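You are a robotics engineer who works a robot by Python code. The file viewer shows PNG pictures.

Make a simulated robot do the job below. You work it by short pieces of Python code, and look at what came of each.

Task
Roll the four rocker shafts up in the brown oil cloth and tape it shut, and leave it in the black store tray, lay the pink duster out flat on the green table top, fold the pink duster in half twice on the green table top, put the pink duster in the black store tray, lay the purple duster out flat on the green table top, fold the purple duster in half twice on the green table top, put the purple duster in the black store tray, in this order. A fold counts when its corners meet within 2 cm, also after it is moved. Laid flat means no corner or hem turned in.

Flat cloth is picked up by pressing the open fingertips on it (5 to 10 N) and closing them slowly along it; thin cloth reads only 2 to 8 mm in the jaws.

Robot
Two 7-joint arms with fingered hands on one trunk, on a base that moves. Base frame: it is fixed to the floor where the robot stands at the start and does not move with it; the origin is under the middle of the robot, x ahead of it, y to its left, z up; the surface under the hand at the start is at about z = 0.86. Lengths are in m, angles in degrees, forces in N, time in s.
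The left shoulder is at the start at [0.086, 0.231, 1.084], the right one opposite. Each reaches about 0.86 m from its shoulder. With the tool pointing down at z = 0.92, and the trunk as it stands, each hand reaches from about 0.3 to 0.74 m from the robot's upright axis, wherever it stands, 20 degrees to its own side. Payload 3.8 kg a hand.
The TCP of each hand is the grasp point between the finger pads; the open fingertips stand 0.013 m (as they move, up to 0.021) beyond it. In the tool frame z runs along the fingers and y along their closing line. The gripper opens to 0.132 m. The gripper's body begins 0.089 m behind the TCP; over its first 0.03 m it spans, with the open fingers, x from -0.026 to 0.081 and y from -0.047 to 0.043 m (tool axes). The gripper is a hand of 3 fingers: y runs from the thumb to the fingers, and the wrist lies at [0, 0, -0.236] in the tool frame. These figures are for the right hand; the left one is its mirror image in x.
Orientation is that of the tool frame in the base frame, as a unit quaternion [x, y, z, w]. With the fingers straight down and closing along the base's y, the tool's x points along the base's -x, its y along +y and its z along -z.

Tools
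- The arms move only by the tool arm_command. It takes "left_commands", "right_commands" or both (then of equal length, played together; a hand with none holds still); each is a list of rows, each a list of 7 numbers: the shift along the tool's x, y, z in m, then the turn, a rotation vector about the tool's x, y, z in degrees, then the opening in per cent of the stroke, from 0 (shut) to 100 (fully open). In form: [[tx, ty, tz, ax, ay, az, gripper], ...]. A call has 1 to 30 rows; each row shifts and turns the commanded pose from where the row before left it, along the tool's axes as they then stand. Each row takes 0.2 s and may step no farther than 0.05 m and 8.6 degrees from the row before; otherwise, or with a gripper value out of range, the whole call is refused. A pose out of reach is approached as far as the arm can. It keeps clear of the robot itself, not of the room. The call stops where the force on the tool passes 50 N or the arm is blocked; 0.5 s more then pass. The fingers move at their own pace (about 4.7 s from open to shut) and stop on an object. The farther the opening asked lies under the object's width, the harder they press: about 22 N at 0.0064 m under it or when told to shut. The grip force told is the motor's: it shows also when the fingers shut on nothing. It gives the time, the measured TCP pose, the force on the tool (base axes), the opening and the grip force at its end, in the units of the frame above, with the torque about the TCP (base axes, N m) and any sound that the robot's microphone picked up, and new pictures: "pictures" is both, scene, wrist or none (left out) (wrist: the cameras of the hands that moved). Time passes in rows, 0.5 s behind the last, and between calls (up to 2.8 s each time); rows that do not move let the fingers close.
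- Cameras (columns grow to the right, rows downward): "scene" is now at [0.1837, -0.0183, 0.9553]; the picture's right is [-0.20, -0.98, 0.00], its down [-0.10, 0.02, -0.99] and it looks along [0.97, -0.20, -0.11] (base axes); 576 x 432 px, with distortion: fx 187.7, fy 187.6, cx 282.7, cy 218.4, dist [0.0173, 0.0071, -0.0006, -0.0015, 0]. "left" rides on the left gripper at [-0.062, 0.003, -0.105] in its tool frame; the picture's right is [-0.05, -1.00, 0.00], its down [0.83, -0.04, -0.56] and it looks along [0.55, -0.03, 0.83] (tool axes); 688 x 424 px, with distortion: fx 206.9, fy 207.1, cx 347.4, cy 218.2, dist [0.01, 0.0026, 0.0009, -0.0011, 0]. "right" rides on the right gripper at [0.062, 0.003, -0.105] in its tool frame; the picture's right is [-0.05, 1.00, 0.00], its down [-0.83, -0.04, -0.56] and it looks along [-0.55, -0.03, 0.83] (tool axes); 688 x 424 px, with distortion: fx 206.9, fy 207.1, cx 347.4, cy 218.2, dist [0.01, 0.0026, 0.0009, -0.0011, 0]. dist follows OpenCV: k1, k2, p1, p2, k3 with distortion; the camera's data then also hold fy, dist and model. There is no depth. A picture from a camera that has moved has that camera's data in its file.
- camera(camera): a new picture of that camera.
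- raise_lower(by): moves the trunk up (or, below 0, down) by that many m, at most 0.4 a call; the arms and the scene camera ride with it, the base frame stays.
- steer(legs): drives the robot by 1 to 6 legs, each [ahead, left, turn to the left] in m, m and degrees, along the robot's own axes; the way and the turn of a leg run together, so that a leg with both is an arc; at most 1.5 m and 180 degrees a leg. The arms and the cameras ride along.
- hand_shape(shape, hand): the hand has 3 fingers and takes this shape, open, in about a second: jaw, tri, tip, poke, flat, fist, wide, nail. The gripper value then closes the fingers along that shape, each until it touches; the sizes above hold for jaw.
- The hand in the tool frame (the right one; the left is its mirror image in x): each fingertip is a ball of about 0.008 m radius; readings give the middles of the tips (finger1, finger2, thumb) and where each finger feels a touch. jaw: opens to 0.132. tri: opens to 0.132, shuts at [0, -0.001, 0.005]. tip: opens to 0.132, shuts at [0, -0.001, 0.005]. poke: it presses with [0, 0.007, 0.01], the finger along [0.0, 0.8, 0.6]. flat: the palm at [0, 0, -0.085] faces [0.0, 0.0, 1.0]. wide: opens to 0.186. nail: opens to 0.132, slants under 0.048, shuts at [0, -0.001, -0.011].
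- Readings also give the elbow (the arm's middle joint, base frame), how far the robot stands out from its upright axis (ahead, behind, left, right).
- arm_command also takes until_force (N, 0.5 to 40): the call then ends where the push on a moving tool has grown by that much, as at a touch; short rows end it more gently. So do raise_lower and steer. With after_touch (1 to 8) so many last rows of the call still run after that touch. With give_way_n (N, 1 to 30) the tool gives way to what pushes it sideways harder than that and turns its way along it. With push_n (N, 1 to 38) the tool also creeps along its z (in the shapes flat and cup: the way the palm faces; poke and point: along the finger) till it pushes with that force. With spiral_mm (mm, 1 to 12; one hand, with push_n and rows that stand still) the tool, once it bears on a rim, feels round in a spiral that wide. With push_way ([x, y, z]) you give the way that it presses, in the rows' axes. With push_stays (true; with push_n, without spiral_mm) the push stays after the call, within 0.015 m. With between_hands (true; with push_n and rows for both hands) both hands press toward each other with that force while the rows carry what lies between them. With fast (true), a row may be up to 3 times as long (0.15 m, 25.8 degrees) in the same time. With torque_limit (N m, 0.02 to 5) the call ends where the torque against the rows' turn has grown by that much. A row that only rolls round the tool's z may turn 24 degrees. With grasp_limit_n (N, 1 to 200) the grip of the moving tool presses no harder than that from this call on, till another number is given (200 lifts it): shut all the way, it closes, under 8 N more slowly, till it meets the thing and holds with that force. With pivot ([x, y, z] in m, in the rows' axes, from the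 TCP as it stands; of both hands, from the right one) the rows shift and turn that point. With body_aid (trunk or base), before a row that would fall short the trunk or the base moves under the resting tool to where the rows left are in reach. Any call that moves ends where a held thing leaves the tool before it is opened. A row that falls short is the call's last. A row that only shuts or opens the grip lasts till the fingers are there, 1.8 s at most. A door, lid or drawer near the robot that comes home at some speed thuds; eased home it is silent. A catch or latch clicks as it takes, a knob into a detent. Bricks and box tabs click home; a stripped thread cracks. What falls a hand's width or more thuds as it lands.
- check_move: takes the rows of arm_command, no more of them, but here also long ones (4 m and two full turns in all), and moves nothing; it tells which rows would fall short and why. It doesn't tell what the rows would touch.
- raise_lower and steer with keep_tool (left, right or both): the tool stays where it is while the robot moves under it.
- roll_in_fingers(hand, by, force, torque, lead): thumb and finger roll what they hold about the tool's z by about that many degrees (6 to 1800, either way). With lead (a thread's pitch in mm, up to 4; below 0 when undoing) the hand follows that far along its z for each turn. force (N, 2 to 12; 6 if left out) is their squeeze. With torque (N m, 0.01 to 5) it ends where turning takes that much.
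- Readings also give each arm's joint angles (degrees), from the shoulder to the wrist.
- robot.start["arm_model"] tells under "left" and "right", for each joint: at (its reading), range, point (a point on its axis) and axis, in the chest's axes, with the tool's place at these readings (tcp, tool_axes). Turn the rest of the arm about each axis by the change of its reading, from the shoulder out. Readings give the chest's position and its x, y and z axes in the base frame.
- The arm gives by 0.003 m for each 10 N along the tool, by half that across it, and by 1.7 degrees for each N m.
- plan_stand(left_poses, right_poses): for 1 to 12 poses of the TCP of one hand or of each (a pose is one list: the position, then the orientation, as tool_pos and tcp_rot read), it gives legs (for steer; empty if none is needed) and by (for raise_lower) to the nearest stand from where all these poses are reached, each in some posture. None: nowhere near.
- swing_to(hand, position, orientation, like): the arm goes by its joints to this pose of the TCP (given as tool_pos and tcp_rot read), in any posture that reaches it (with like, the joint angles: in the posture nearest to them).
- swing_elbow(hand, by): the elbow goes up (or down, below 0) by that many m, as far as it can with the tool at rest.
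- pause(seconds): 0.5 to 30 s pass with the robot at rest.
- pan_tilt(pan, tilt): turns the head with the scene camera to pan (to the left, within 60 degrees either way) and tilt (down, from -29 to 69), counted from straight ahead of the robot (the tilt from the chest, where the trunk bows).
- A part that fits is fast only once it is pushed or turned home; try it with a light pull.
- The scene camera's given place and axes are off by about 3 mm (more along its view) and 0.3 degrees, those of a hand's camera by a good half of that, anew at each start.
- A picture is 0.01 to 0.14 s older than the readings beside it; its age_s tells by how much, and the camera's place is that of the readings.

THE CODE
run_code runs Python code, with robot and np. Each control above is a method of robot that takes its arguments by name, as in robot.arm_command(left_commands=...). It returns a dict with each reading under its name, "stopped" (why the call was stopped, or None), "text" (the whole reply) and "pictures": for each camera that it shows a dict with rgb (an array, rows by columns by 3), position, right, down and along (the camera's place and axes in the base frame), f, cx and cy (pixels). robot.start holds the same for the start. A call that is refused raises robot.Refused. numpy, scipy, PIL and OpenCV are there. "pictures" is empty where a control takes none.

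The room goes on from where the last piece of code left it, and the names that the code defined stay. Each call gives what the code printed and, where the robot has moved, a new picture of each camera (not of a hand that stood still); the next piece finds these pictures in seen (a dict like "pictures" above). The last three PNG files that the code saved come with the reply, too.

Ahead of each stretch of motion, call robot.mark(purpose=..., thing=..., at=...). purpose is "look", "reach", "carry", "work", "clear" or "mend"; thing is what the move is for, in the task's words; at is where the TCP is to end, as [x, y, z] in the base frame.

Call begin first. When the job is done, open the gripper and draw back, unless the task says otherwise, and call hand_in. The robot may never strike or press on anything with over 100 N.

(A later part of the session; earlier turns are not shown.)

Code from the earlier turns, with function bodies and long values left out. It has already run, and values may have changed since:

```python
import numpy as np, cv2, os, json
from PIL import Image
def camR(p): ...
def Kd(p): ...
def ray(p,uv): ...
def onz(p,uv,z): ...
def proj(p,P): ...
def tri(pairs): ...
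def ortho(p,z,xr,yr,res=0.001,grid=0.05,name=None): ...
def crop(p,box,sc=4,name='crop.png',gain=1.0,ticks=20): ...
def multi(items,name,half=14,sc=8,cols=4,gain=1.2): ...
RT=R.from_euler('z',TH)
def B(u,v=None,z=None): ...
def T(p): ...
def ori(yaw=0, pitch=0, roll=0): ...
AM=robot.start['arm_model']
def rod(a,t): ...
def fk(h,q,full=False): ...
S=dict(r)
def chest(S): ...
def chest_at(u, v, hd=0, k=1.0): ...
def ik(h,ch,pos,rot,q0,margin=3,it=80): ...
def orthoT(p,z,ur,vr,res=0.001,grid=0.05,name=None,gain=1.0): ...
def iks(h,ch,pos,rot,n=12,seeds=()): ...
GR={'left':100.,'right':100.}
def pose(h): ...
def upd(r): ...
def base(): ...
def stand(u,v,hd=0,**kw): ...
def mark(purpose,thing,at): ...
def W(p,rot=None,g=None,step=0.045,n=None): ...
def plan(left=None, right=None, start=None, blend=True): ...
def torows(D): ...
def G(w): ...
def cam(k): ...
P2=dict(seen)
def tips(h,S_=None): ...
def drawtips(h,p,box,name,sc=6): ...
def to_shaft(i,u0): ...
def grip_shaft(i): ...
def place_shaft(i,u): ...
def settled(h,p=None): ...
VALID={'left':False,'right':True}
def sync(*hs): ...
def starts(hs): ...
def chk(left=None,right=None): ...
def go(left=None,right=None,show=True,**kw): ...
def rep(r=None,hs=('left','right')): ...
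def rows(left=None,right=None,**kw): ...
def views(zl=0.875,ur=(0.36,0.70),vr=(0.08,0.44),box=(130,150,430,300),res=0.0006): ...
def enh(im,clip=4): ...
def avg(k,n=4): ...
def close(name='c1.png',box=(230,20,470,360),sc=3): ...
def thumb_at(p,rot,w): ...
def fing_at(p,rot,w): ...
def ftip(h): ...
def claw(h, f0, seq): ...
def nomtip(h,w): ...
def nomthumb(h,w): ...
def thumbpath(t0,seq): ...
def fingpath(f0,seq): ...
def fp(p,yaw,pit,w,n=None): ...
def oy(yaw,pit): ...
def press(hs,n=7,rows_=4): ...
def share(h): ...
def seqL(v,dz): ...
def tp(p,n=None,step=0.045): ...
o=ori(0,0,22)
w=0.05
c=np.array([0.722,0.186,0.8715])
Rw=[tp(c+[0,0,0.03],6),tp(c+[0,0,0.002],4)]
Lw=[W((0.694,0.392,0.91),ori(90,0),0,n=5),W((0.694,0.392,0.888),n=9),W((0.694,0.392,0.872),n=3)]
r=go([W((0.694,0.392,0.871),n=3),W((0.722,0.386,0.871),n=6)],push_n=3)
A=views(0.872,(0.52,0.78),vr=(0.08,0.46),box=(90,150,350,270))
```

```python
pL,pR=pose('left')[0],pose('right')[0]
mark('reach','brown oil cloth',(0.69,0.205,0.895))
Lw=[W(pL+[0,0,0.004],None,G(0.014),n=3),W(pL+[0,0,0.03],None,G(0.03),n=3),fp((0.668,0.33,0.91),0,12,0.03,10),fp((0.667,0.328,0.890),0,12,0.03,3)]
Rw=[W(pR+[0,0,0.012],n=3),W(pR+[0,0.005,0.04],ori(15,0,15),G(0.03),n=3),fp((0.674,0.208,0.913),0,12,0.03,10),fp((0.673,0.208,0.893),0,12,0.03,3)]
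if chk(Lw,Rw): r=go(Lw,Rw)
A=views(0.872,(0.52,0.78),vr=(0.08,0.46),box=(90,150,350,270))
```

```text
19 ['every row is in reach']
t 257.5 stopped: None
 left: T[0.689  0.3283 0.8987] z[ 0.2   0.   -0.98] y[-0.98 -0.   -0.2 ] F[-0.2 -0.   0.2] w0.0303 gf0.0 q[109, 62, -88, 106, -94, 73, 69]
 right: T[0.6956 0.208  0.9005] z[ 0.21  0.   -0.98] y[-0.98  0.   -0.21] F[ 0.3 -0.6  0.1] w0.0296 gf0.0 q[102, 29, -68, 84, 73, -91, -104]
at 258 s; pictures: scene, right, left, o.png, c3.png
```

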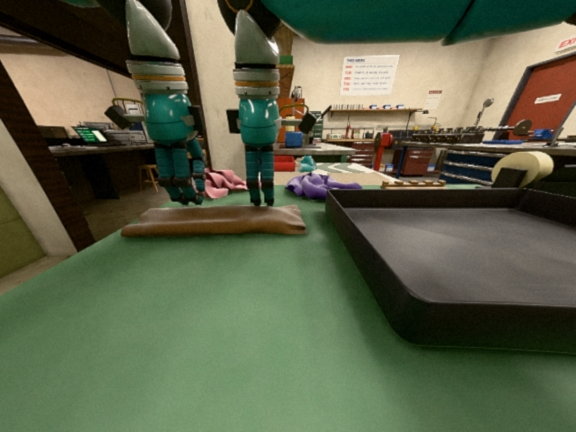

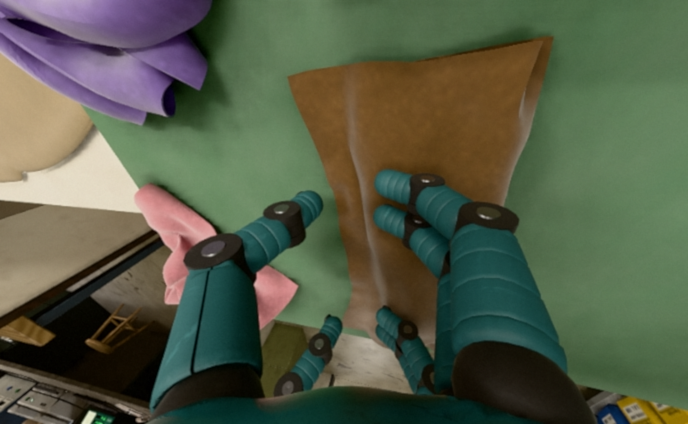

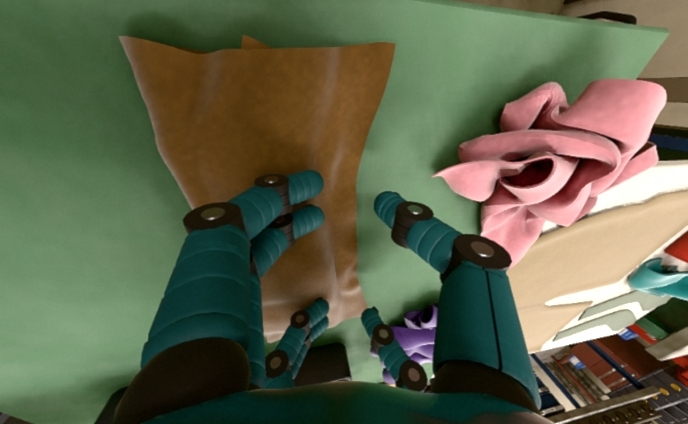

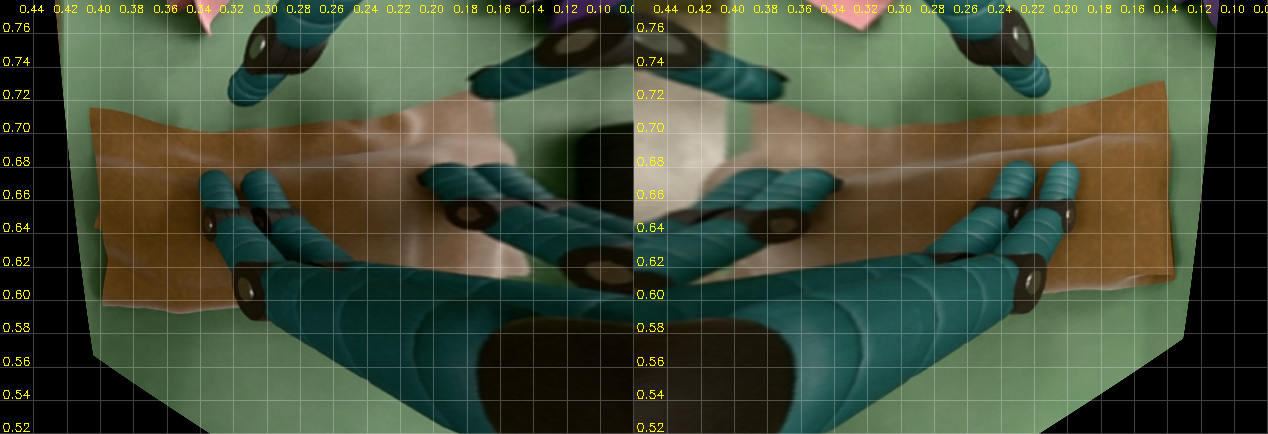

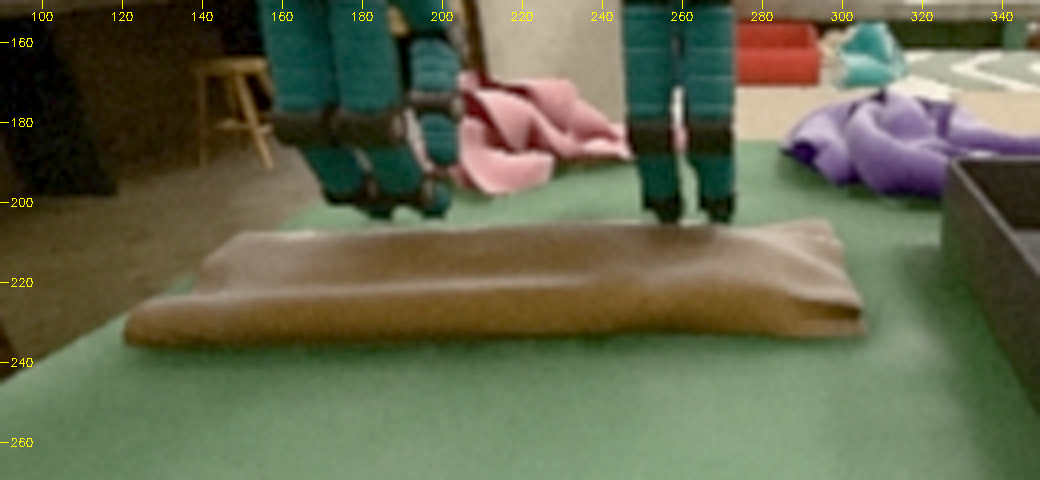

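```python
mark('work','brown oil cloth',(0.575,0.208,0.90))
pw=[float(x) for x in (RT.inv()*ori(90,12)).inv().apply([0,0,-1])]
r=go([fp((0.667,0.328,0.887),0,12,0.03,3),fp((0.557,0.326,0.887),0,12,0.03,17)],[fp((0.673,0.208,0.890),0,12,0.03,3),fp((0.558,0.206,0.890),0,12,0.03,17)],push_n=3,push_way=pw)
print(ftip('left'),ftip('right'))
A=views(0.876,(0.46,0.74),vr=(0.08,0.46),box=(70,150,350,280))
```

```text
t 262.0 stopped: None
 left: T[0.5799 0.3265 0.8928] z[ 0.2   0.   -0.98] y[-0.98 -0.   -0.2 ] F[1.  0.2 4.2] w0.0296 gf0.1 q[108, 69, -87, 130, -99, 76, 87]
 right: T[0.5802 0.2059 0.8986] z[ 0.21  0.   -0.98] y[-0.98  0.   -0.21] F[ 0.8 -0.6  3.9] w0.0303 gf0.0 q[100, 31, -67, 110, 73, -98, -82]
(array([0.56028861, 0.32645898, 0.88319988]), array([0.60431606, 0.32621809, 0.89424707])) (array([0.55916182, 0.20581231, 0.88874906]), array([0.60452369, 0.20573903, 0.89972575]))
at 262 s; pictures: scene, right, left, o.png, c3.png
```

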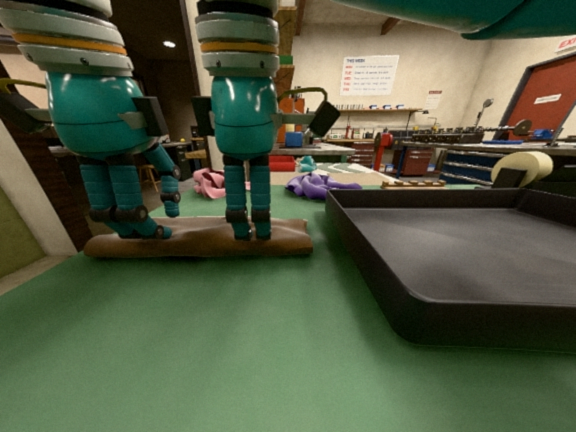

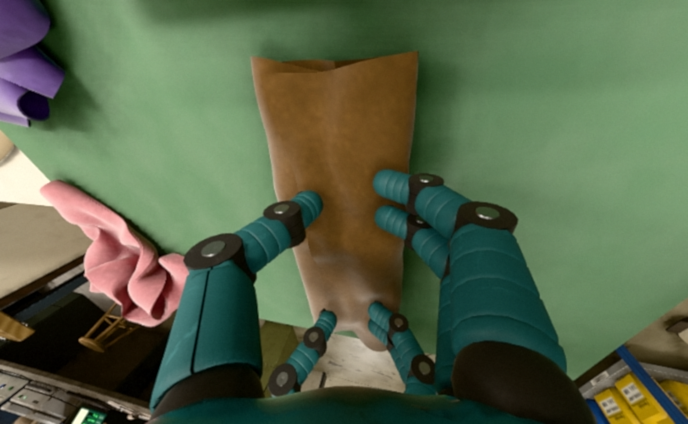

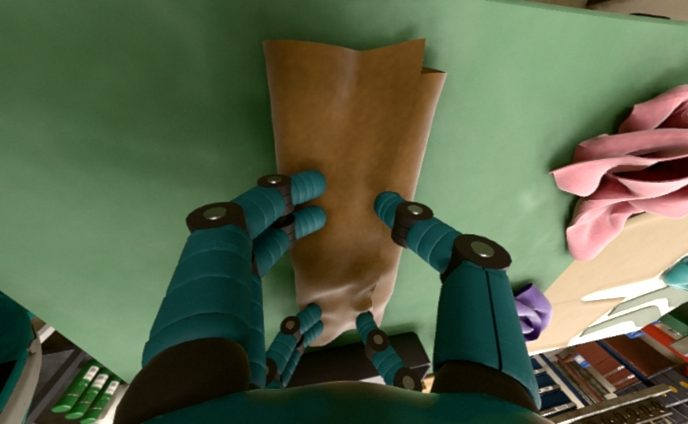

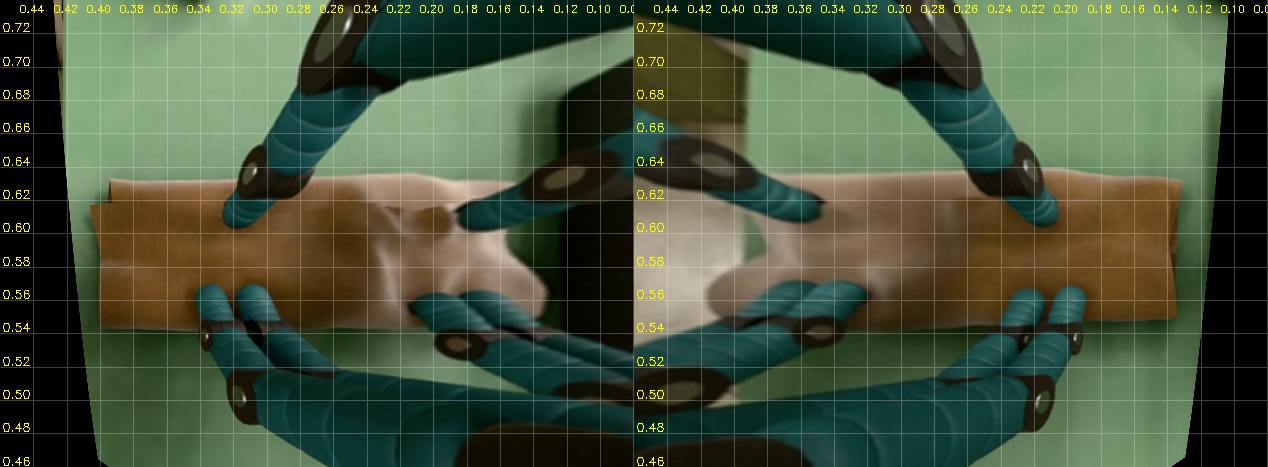

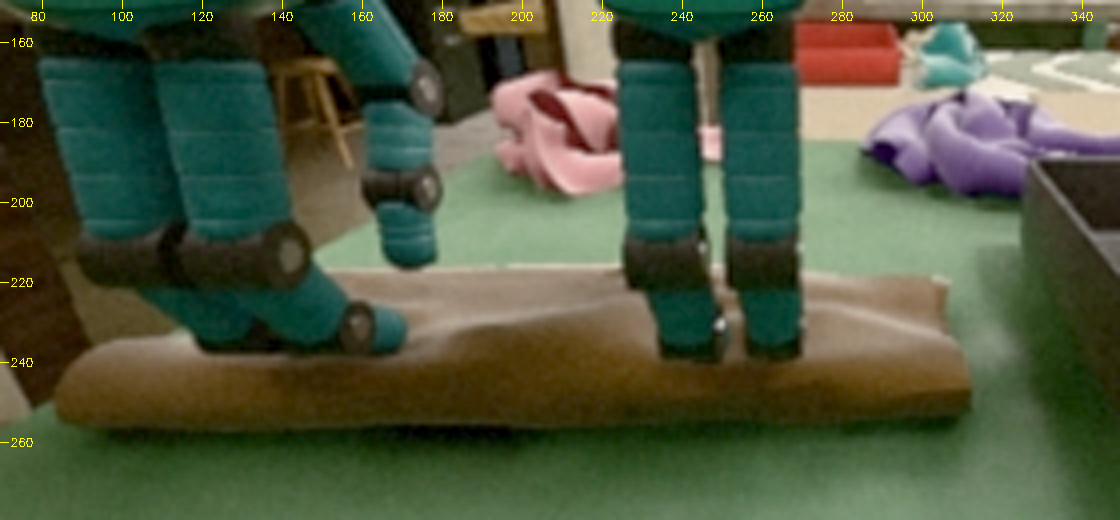

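```python
o=ori(90,-8);w=0.05
def tq(p,n): return W(thumb_at(p,o,w),o,G(w),n=n)
pL,pR=pose('left')[0],pose('right')[0]
mark('work','brown oil cloth',(0.55,0.206,0.895))
Lw=[W(pL+[0.003,0,0.012],n=2),tq((0.64,0.326,0.898),4),tq((0.638,0.326,0.880),3),tq((0.626,0.326,0.883),2),tq((0.610,0.326,0.8845),3),tq((0.586,0.326,0.884),4)]
Rw=[W(pR+[0.003,0,0.012],n=2),tq((0.643,0.206,0.902),4),tq((0.641,0.206,0.885),3),tq((0.629,0.206,0.888),2),tq((0.612,0.206,0.8895),3),tq((0.586,0.206,0.889),4)]
if chk(Lw,Rw): r=go(Lw,Rw)
print(ftip('left'),ftip('right'))
A=views(0.876,(0.46,0.70),vr=(0.08,0.46),box=(50,150,350,280))
```

```text
18 ['every row is in reach']
t 266.1 stopped: None
 left: T[0.5527 0.3259 0.8918] z[-0.13 -0.   -0.99] y[-0.99  0.    0.13] F[ 0.8 -0.4  2.2] w0.0503 gf0.0 q[107, 66, -85, 119, -78, 80, 74]
 right: T[0.5529 0.2063 0.8984] z[-0.13  0.   -0.99] y[-0.99 -0.01  0.13] F[ 1.  -0.7  5.4] w0.0492 gf0.2 q[97, 29, -62, 99, 89, -100, -91]
(array([0.51914088, 0.32557371, 0.8909518 ]), array([0.58630589, 0.32585318, 0.88356293])) (array([0.51913296, 0.20600806, 0.89632912]), array([0.58617749, 0.20581988, 0.89028237]))
at 266 s; pictures: scene, right, left, o.png, c3.png
```

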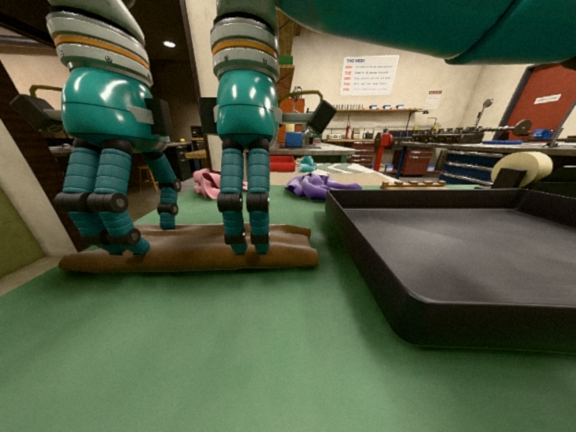

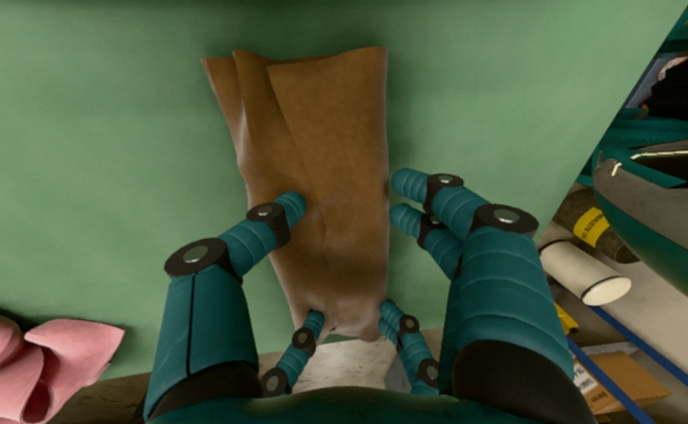

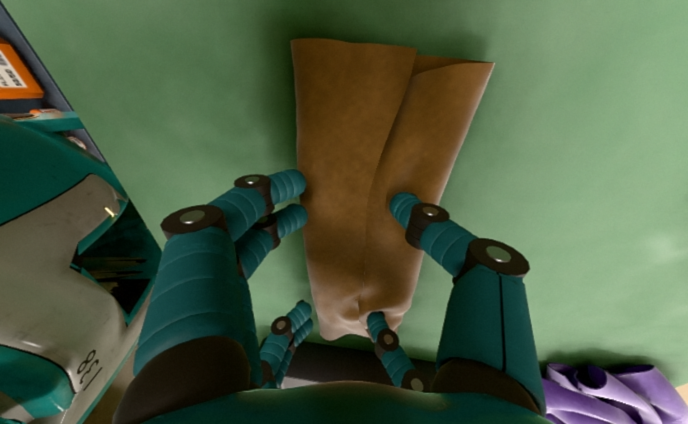

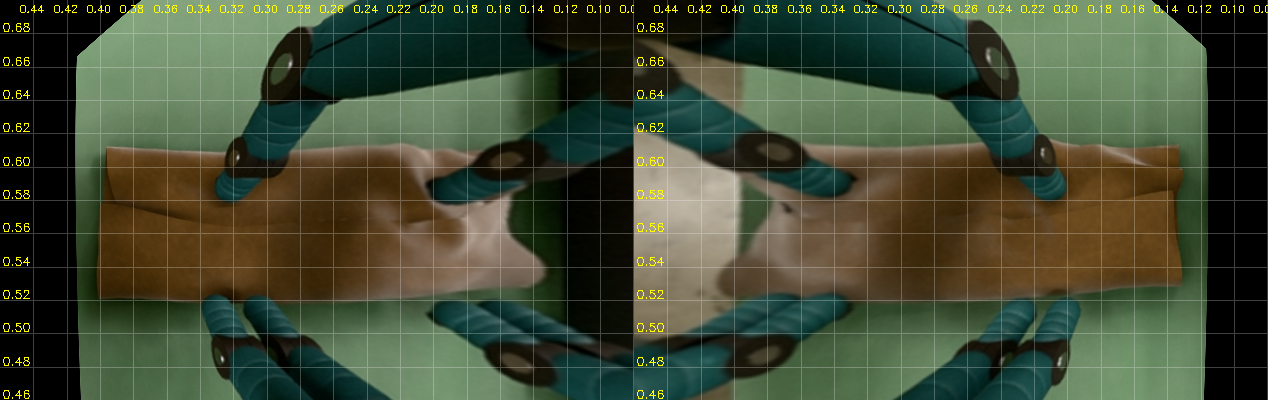

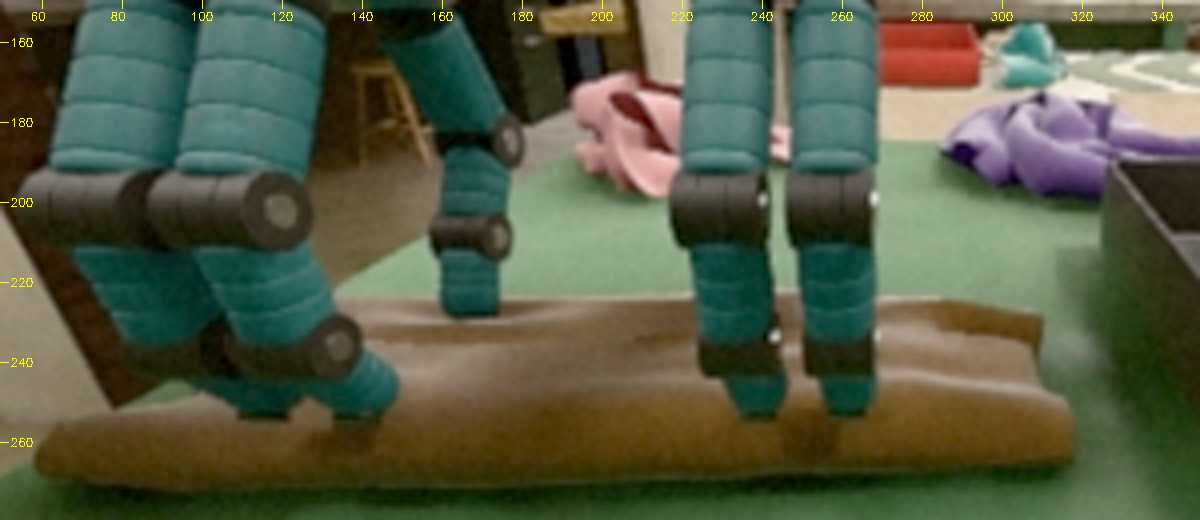

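```python
print(S.keys())
p=cam('scene')
from PIL import Image
Image.fromarray(p['rgb']).resize((1152,864),Image.LANCZOS).save('s.png')
```

```text
dict_keys(['stopped', 'text', 'time', 'left_tool_pos', 'left_tcp_rot', 'left_contact_force', 'left_wrist_torque', 'left_gripper_width', 'left_grip_force', 'left_shape', 'left_fingertips', 'left_joint angles', 'left_elbow', 'right_tool_pos', 'right_tcp_rot', 'right_contact_force', 'right_wrist_torque', 'right_gripper_width', 'right_grip_force', 'right_shape', 'right_fingertips', 'right_joint angles', 'right_elbow', 'trunk travel left (down, up)', 'robot x, y, heading', 'stands out', 'chest position', 'chest axes', 'head pan, tilt', 'pictures', "left joints allow a turn about the tool's z of", "right joints allow a turn about the tool's z of", 'left_mean force', 'right_mean force', 'right_touch', 'stopped in row 4 (right hand)', 'stopped in row 3 (right hand)', 'stopped in row 8 (right hand)', 'left_touch', 'right_still pressing with'])
at 266 s; pictures: s.png
```

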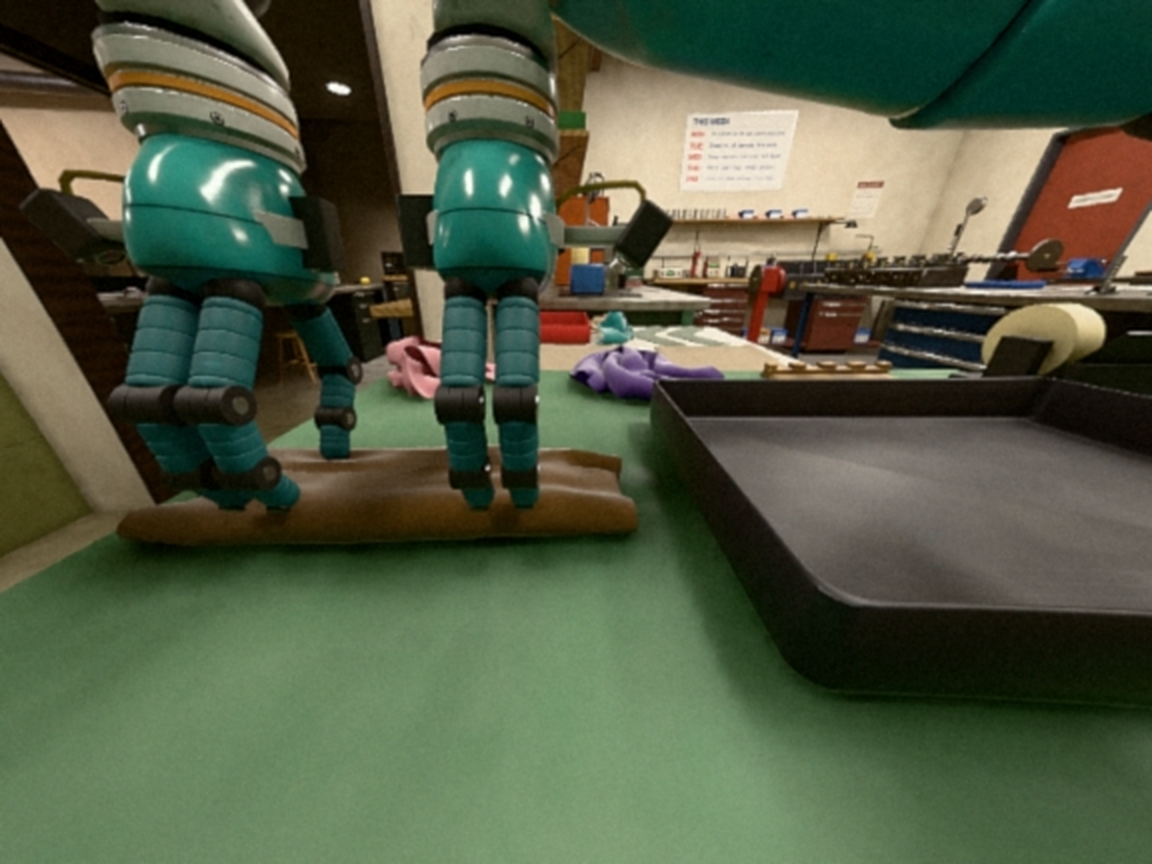

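```python
tp=B(0.70,-0.354,0.96)
ims=[]
for nm in ['P0','P1','P2','P3','TAPE_S1']:
    p=globals()[nm]
    if 'rgb' not in p: 
        print(nm,p.keys()); p=p['scene']
    uv=proj(p,tp);print(nm,T(p['position']).round(3),uv.round(0))
    u,v=int(uv[0]),int(uv[1])
    pad=dict(p);
    b=(max(0,u-45),max(0,v-30),max(0,u-45)+80,max(0,v-30)+75)
    im=crop(p,b,6,None,1.5,10)
    c=np.zeros((450,480,3),np.uint8);c[:im.shape[0],:im.shape[1]]=im;ims.append(c)
ims.append(np.zeros_like(ims[0]))
Image.fromarray(np.vstack([np.hstack(ims[:3]),np.hstack(ims[3:])])).save('tp.png')
A=views()
```

```text
P0 dict_keys(['scene', 'right', 'left'])
P0 [0.184 0.014 0.955] [411. 196.]
P1 dict_keys(['scene', 'left', 'right'])
P1 [0.198 0.016 1.07 ] [417. 164.]
P2 dict_keys(['scene', 'right', 'left'])
P2 [0.366 0.113 0.993] [477. 135.]
P3 dict_keys(['scene', 'right', 'left'])
P3 [0.367 0.113 0.993] [477. 134.]
TAPE_S1 [0.367 0.112 0.993] [477. 134.]
at 266 s; pictures: tp.png, o.png, c3.png
```

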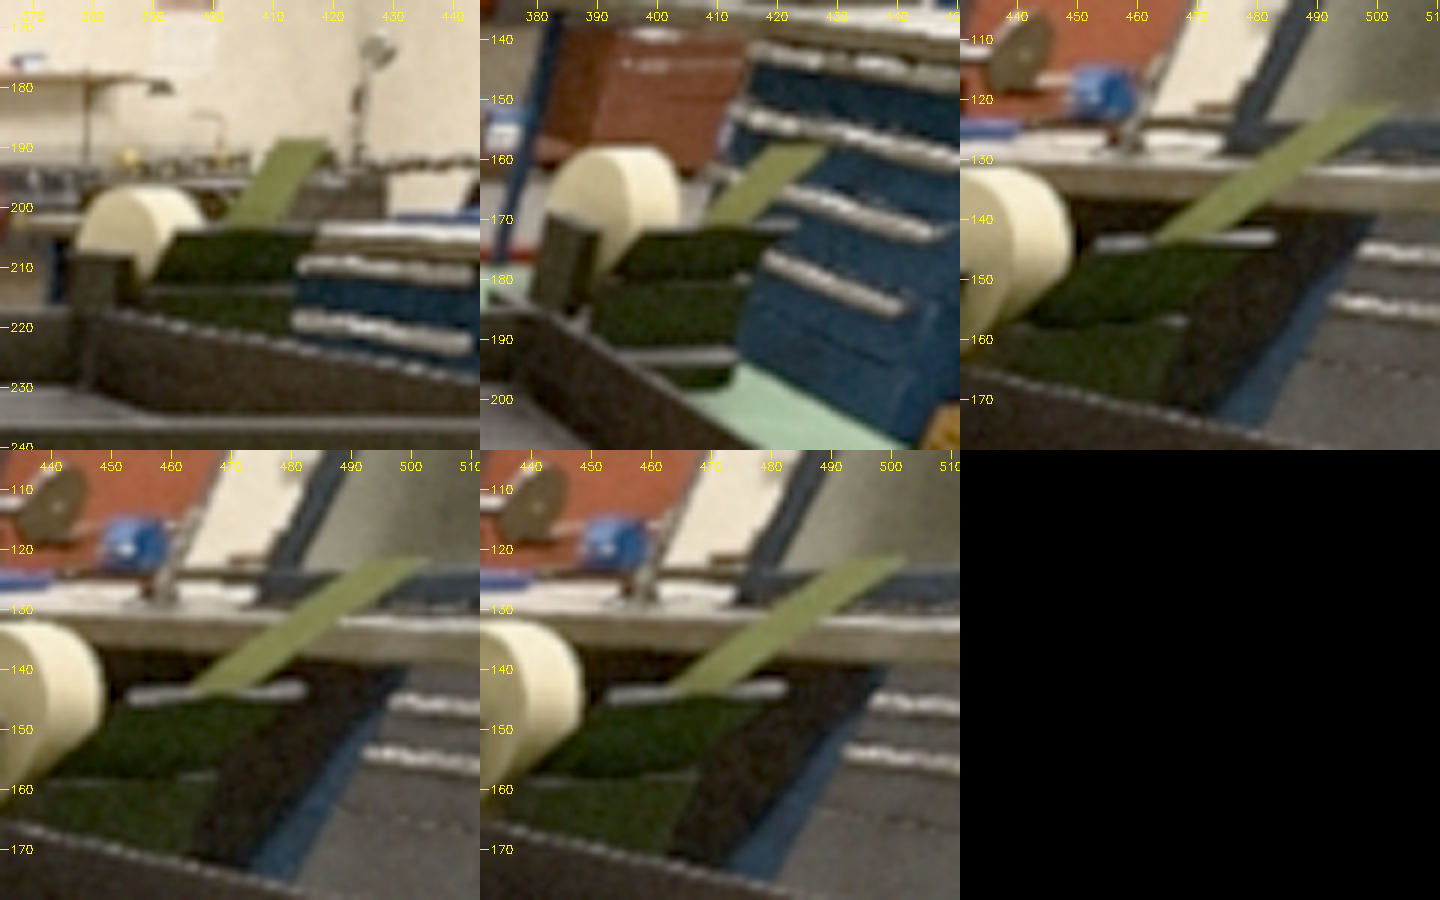

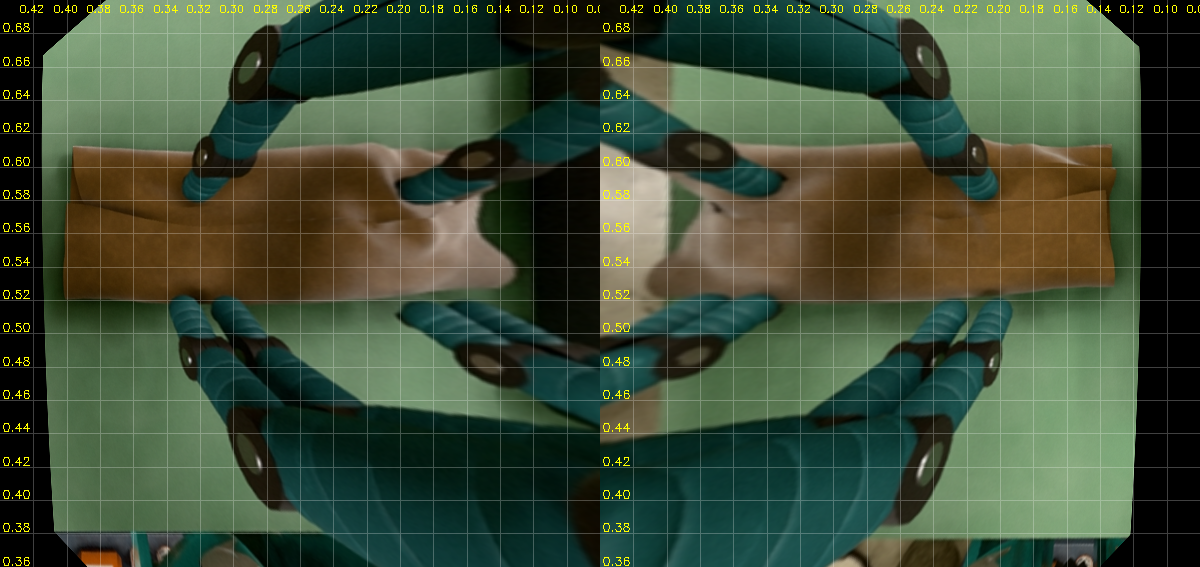

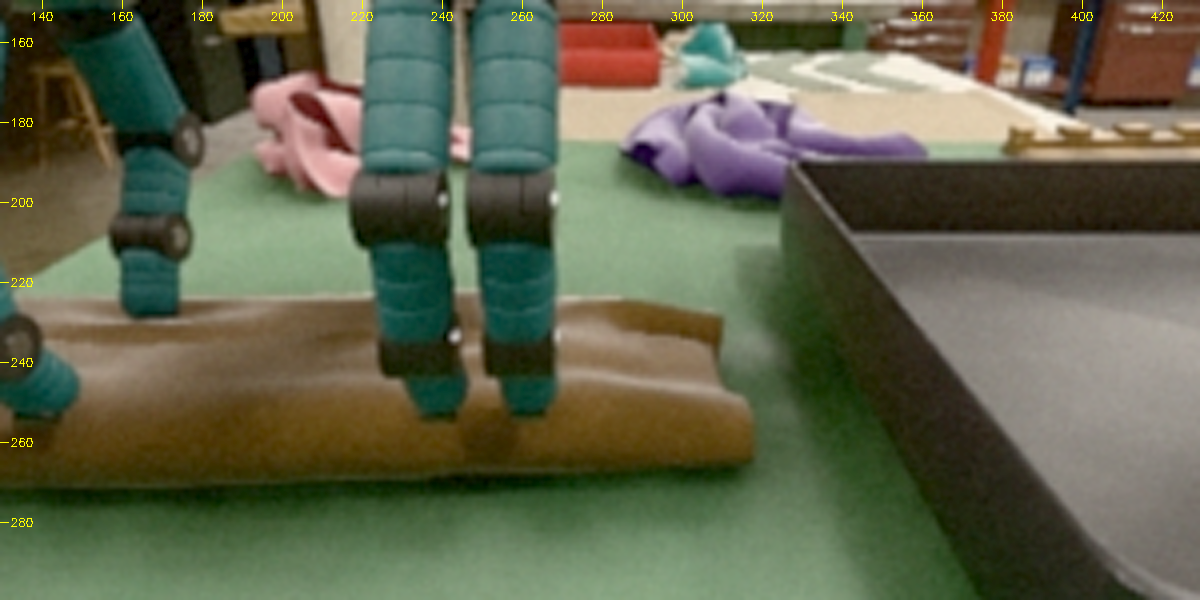

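```python
sync()
print(T(pose('right')[0]),T(pose('left')[0]),S['right_joint angles'],S['left_joint angles'])
d=np.array([-0.48,0,0.877]);tip=np.array([0.688,-0.356,0.980])
path=[W([0.553,0.19,0.96],ori(90,0)),W([0.58,-0.05,1.03],ori(90,15)),W(tip+d*0.06,ori(90,29)),W(tip-d*0.008,ori(90,29))]
path=[W(B(w['p']) if False else w['p'],w['r']) for w in path]
chk(None,path)
print(robot.start['text'][:3000])
```

```text
[0.50915349 0.29830517 0.8984    ] [0.48844413 0.41605117 0.8918    ] [96.9, 29.1, -62.3, 99.0, 89.4, -100.1, -90.9] [106.8, 66.1, -85.2, 118.9, -78.3, 79.5, 73.7]
18 ['every row is in reach']
time: 0.0
left_tool_pos: [0.496, 0.1374, 1.1326]
left_tcp_rot: [0.001, 1.0, 0.001, -0.004]
left_contact_force: [0.0, 0.0, 0.0]
left_wrist_torque: [0.0, 0.0, 0.0]
left_gripper_width: 0.1317
left_grip_force: 0.1
left_shape: jaw
left_fingertips: [[-0.0125, 0.0753, 0.0049], [0.0114, 0.0738, 0.0046], [-0.0007, -0.0739, 0.004]]
left_joint angles: [156.2, 60.4, -95.4, 81.0, -53.3, 103.7, -36.3]
left_elbow: [0.31, 0.353, 1.2829]
right_tool_pos: [0.4026, -0.1715, 1.0888]
right_tcp_rot: [0.001, 1.0, 0.004, -0.003]
right_contact_force: [0.0, 0.0, 0.0]
right_wrist_torque: [0.0, 0.0, 0.0]
right_gripper_width: 0.1317
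right_grip_force: 0.1
right_shape: jaw
right_fingertips: [[0.0121, 0.0742, 0.0041], [-0.0116, 0.073, 0.0044], [0.0001, -0.075, 0.0039]]
right_joint angles: [154.0, 76.8, -88.6, 110.3, 128.1, -99.3, -22.4]
right_elbow: [0.2711, -0.433, 1.2569]
trunk travel left (down, up): [-0.365, 0.117]
robot x, y, heading: [0.0004, -0.0009, 0.1]
stands out: [0.58, 0.28, 0.43, 0.5]
chest position: [0.0435, -0.0001, 1.064]
chest axes: [[0.8849, 0.0, -0.4657], [0.0, 1.0, 0.0], [0.4657, 0.0, 0.8849]]
head pan, tilt: [-11.5, 6.1]
at 266 s; pictures: scene
```

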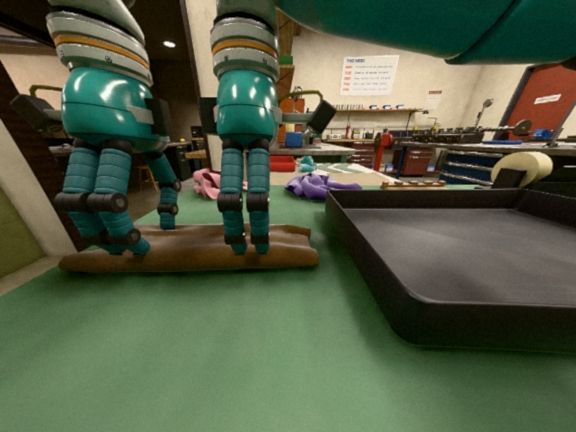

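```python
mark('reach','tape',tip+d*0.05)
go(None,[W([0.553,0.195,0.945],ori(90,-4)),W([0.565,0.10,1.0],ori(90,4)),W([0.62,-0.20,1.04],ori(90,20)),W(tip+d*0.055,ori(90,29))])
r=upd(robot.hand_shape(shape='tip',hand='right'));GR['right']=100;rep(r,('right',));print(S['right_fingertips'])
r=upd(robot.pan_tilt(pan=-35,tilt=10))
pr=avg('right');ps=avg('scene')
crop(pr,(144,60,544,400),3,'c1.png',1.2,20)
uv=proj(ps,B(0.70,-0.354,0.96));print(uv)
crop(ps,(int(uv[0])-70,int(uv[1])-70,int(uv[0])+70,int(uv[1])+50),7,'c2.png',1.3,10)
```

```text
t 269.9 stopped: None
 right: T[ 0.6621 -0.3569  1.0265] z[ 0.48  0.   -0.88] y[-0.88  0.   -0.48] F[ 0.2 -0.6  0. ] w0.0496 gf0.1 q[75, 115, -57, 98, 106, -58, -171]
t 270.8 stopped: None
 right: T[ 0.6621 -0.3567  1.0267] z[ 0.48  0.   -0.88] y[-0.88 -0.   -0.48] F[ 0.2 -0.5 -0.1] w0.1317 gf0.1 q[75, 115, -57, 99, 106, -58, -171]
[[0.0124, 0.0725, 0.0067], [-0.012, 0.0721, 0.0058], [0.0005, -0.073, 0.0046]]
[342.07700364 206.17393465]
at 272 s; pictures: scene, right, c1.png, c2.png
```

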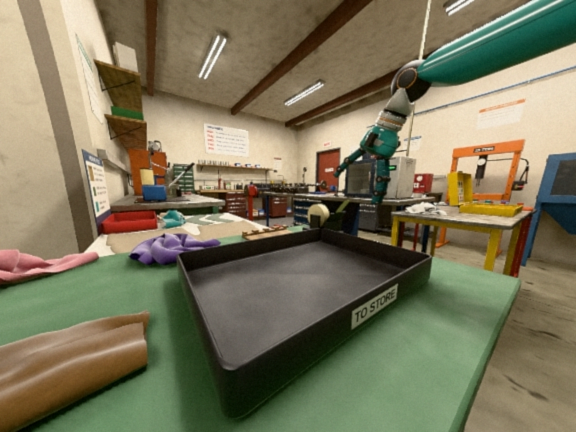

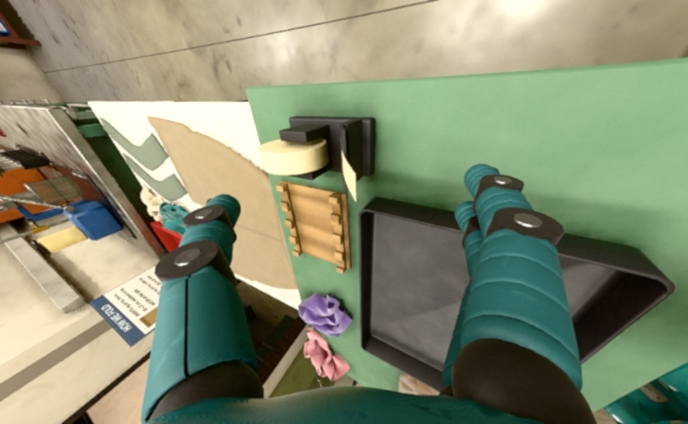

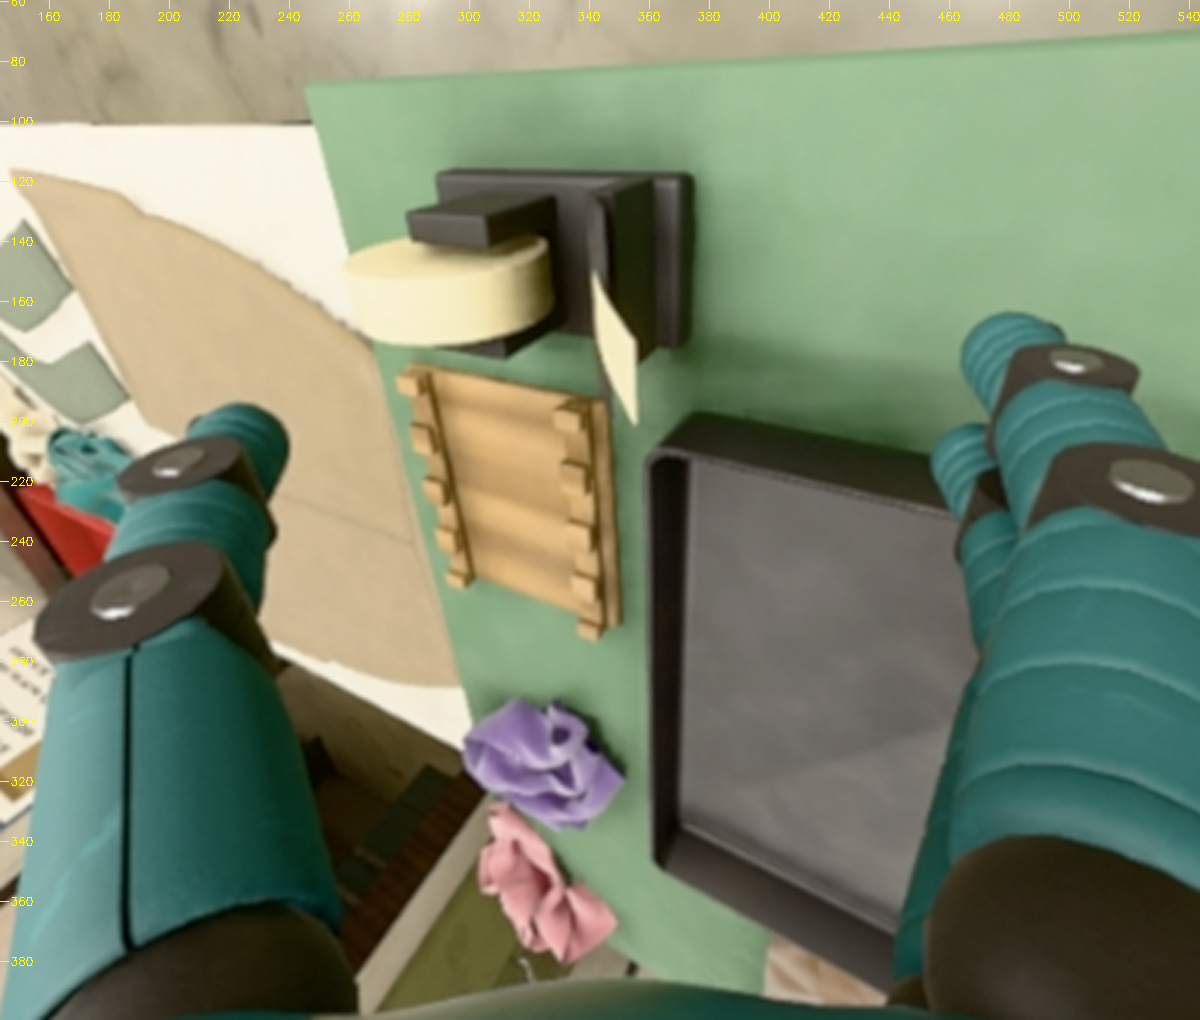

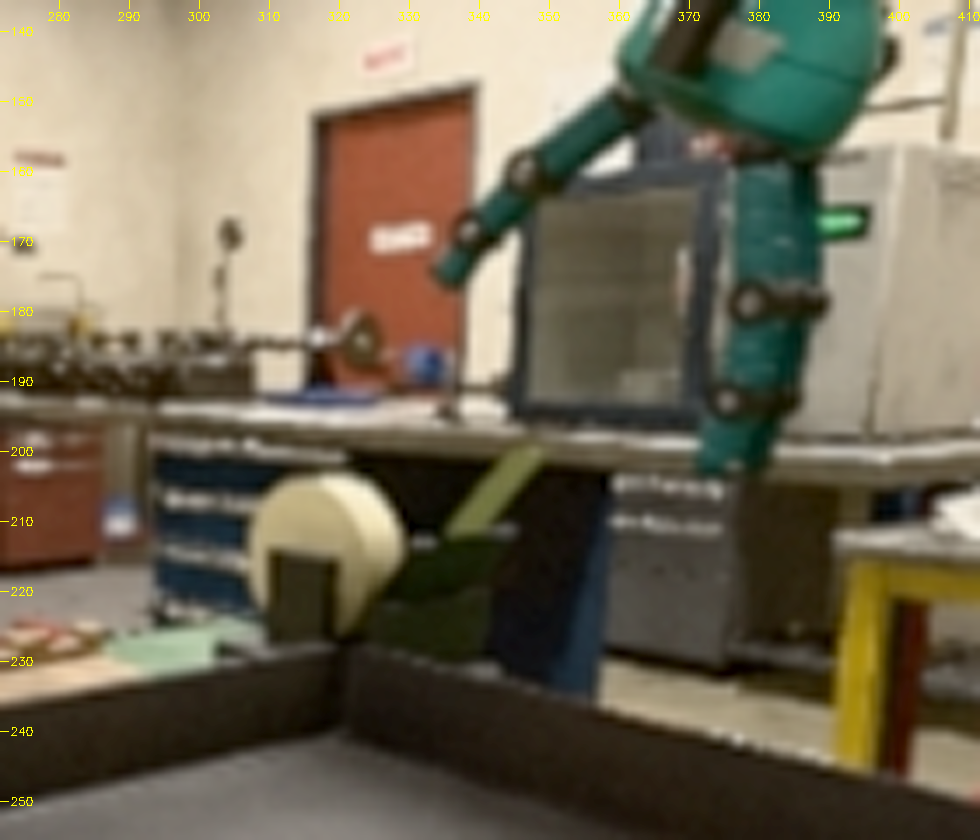

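```python
p2=P2['scene']
C={}
for nm,a,b,c in [('tipL',(355.7,201),(344.5,199.5),(492.5,121.3)),('tipR',(355.5,173.5),(349.5,200),(503.5,121)),('baseL',(342,174),(334.8,212.3),(462,144)),('baseR',(341,149.5),(340,211.7),(473,143))]:
    X,e=tri([(pr,a),(ps,b)]);X2,e2=tri([(pr,a),(ps,b),(p2,c)]);C[nm]=T(X);print(nm,T(X).round(4),e,T(X2).round(4),e2)
tipc=(C['tipL']+C['tipR'])/2;bs=(C['baseL']+C['baseR'])/2;print(tipc,bs,np.linalg.norm(tipc-bs),(tipc-bs)/np.linalg.norm(tipc-bs))
crop(pr,(320,110,390,215),10,'c1.png',1.3,10)
# tray corners
for uv in [(363,211),(671,288),(362,348)]:
    print(T(onz(pr,uv,0.905)).round(3))
print(T(tips('right')).round(4), proj(pr,tips('right')).round(1), proj(ps,tips('right')).round(1))
print(AM['right']['range'])
```

```text
tipL [ 0.6795 -0.3358  0.9826] [0.0005, 0.0005] [ 0.6778 -0.3372  0.9834] [0.0018, 0.0021, 0.0031]
tipR [ 0.6798 -0.3591  0.9802] [0.0009, 0.0009] [ 0.6777 -0.3604  0.982 ] [0.0019, 0.0029, 0.0035]
baseL [ 0.7154 -0.3392  0.9414] [0.0012, 0.0012] [ 0.7134 -0.3404  0.9423] [0.0025, 0.0021, 0.0033]
baseR [ 0.7151 -0.3639  0.941 ] [0.0008, 0.0008] [ 0.7127 -0.3651  0.9427] [0.0022, 0.0028, 0.0038]
[ 0.67965077 -0.34744392  0.98142357] [ 0.71524893 -0.35155429  0.94119073] 0.05387769446077647 [-0.66072164  0.07629076  0.74674403]
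[ 0.71  -0.274  0.905]
[ 0.447 -0.269  0.905]
[0.717 0.106 0.905]
[[ 0.6006 -0.3688  0.9857]
 [ 0.5993 -0.3447  0.9869]
 [ 0.7298 -0.3566  1.0587]] [[476.2 178.7]
 [467.3 215.8]
 [226.2 210.7]] [[377.7 199.5]
 [373.2 199.4]
 [336.4 173.3]]
[[-66.0, 170.0], [-23.0, 147.0], [-147.0, 147.0], [2.0, 144.0], [-164.0, 164.0], [-115.0, 115.0], [-172.0, 172.0]]
at 272 s; pictures: c1.png
```

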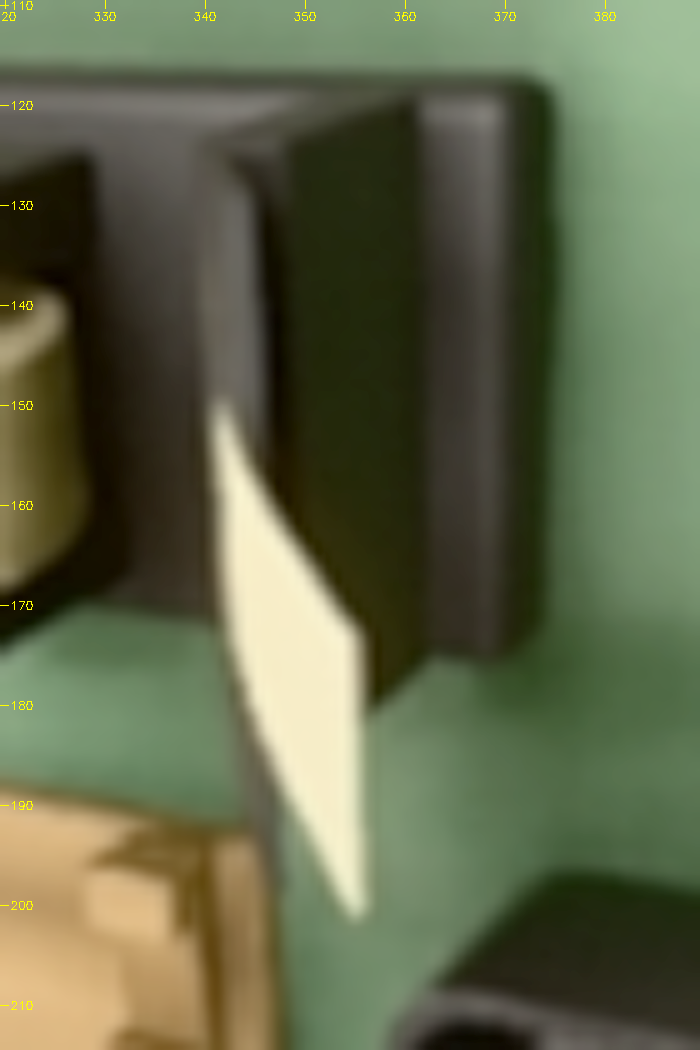

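```python
o=oy(-3,42);dz=(RT.inv()*o).apply([0,0,1]);print(dz)
gp=tipc+dz*0.005
VALID['right']=True
path=[W(gp-dz*0.025,o,G(0.022),n=6),W(gp,o,G(0.022),n=5)]
if chk(None,path):
    mark('reach','tape',gp)
    go(None,path)
    go(None,[W(gp,o,G(0.022),n=1)])
    print(S['right_fingertips'])
    pr2=avg('right');ps2=avg('scene')
    crop(pr2,(270,120,420,280),7,'c1.png',1.2,10)
    uv=proj(ps2,B(0.69,-0.35,0.97));crop(ps2,(int(uv[0])-35,int(uv[1])-40,int(uv[0])+45,int(uv[1])+30),11,'c2.png',1.3,10)
```

```text
[ 0.66821359 -0.03501959 -0.74314483]
11 ['every row is in reach']
t 274.9 stopped: None
 right: T[ 0.683  -0.3482  0.9759] z[ 0.66 -0.03 -0.75] y[-0.75  0.04 -0.67] F[ 0.2 -0.8  0. ] w0.0218 gf0.1 q[68, 117, -64, 109, 89, -31, -153]
t 275.2 stopped: None
 right: T[ 0.6829 -0.3482  0.9757] z[ 0.66 -0.03 -0.75] y[-0.75  0.04 -0.67] F[ 0.3 -0.5  0.1] w0.0218 gf0.1 q[68, 117, -64, 109, 89, -31, -153]
[[0.0113, 0.0191, 0.0047], [-0.0128, 0.0191, 0.0048], [0.0002, -0.0206, 0.004]]
at 275 s; pictures: scene, right, c1.png, c2.png
```

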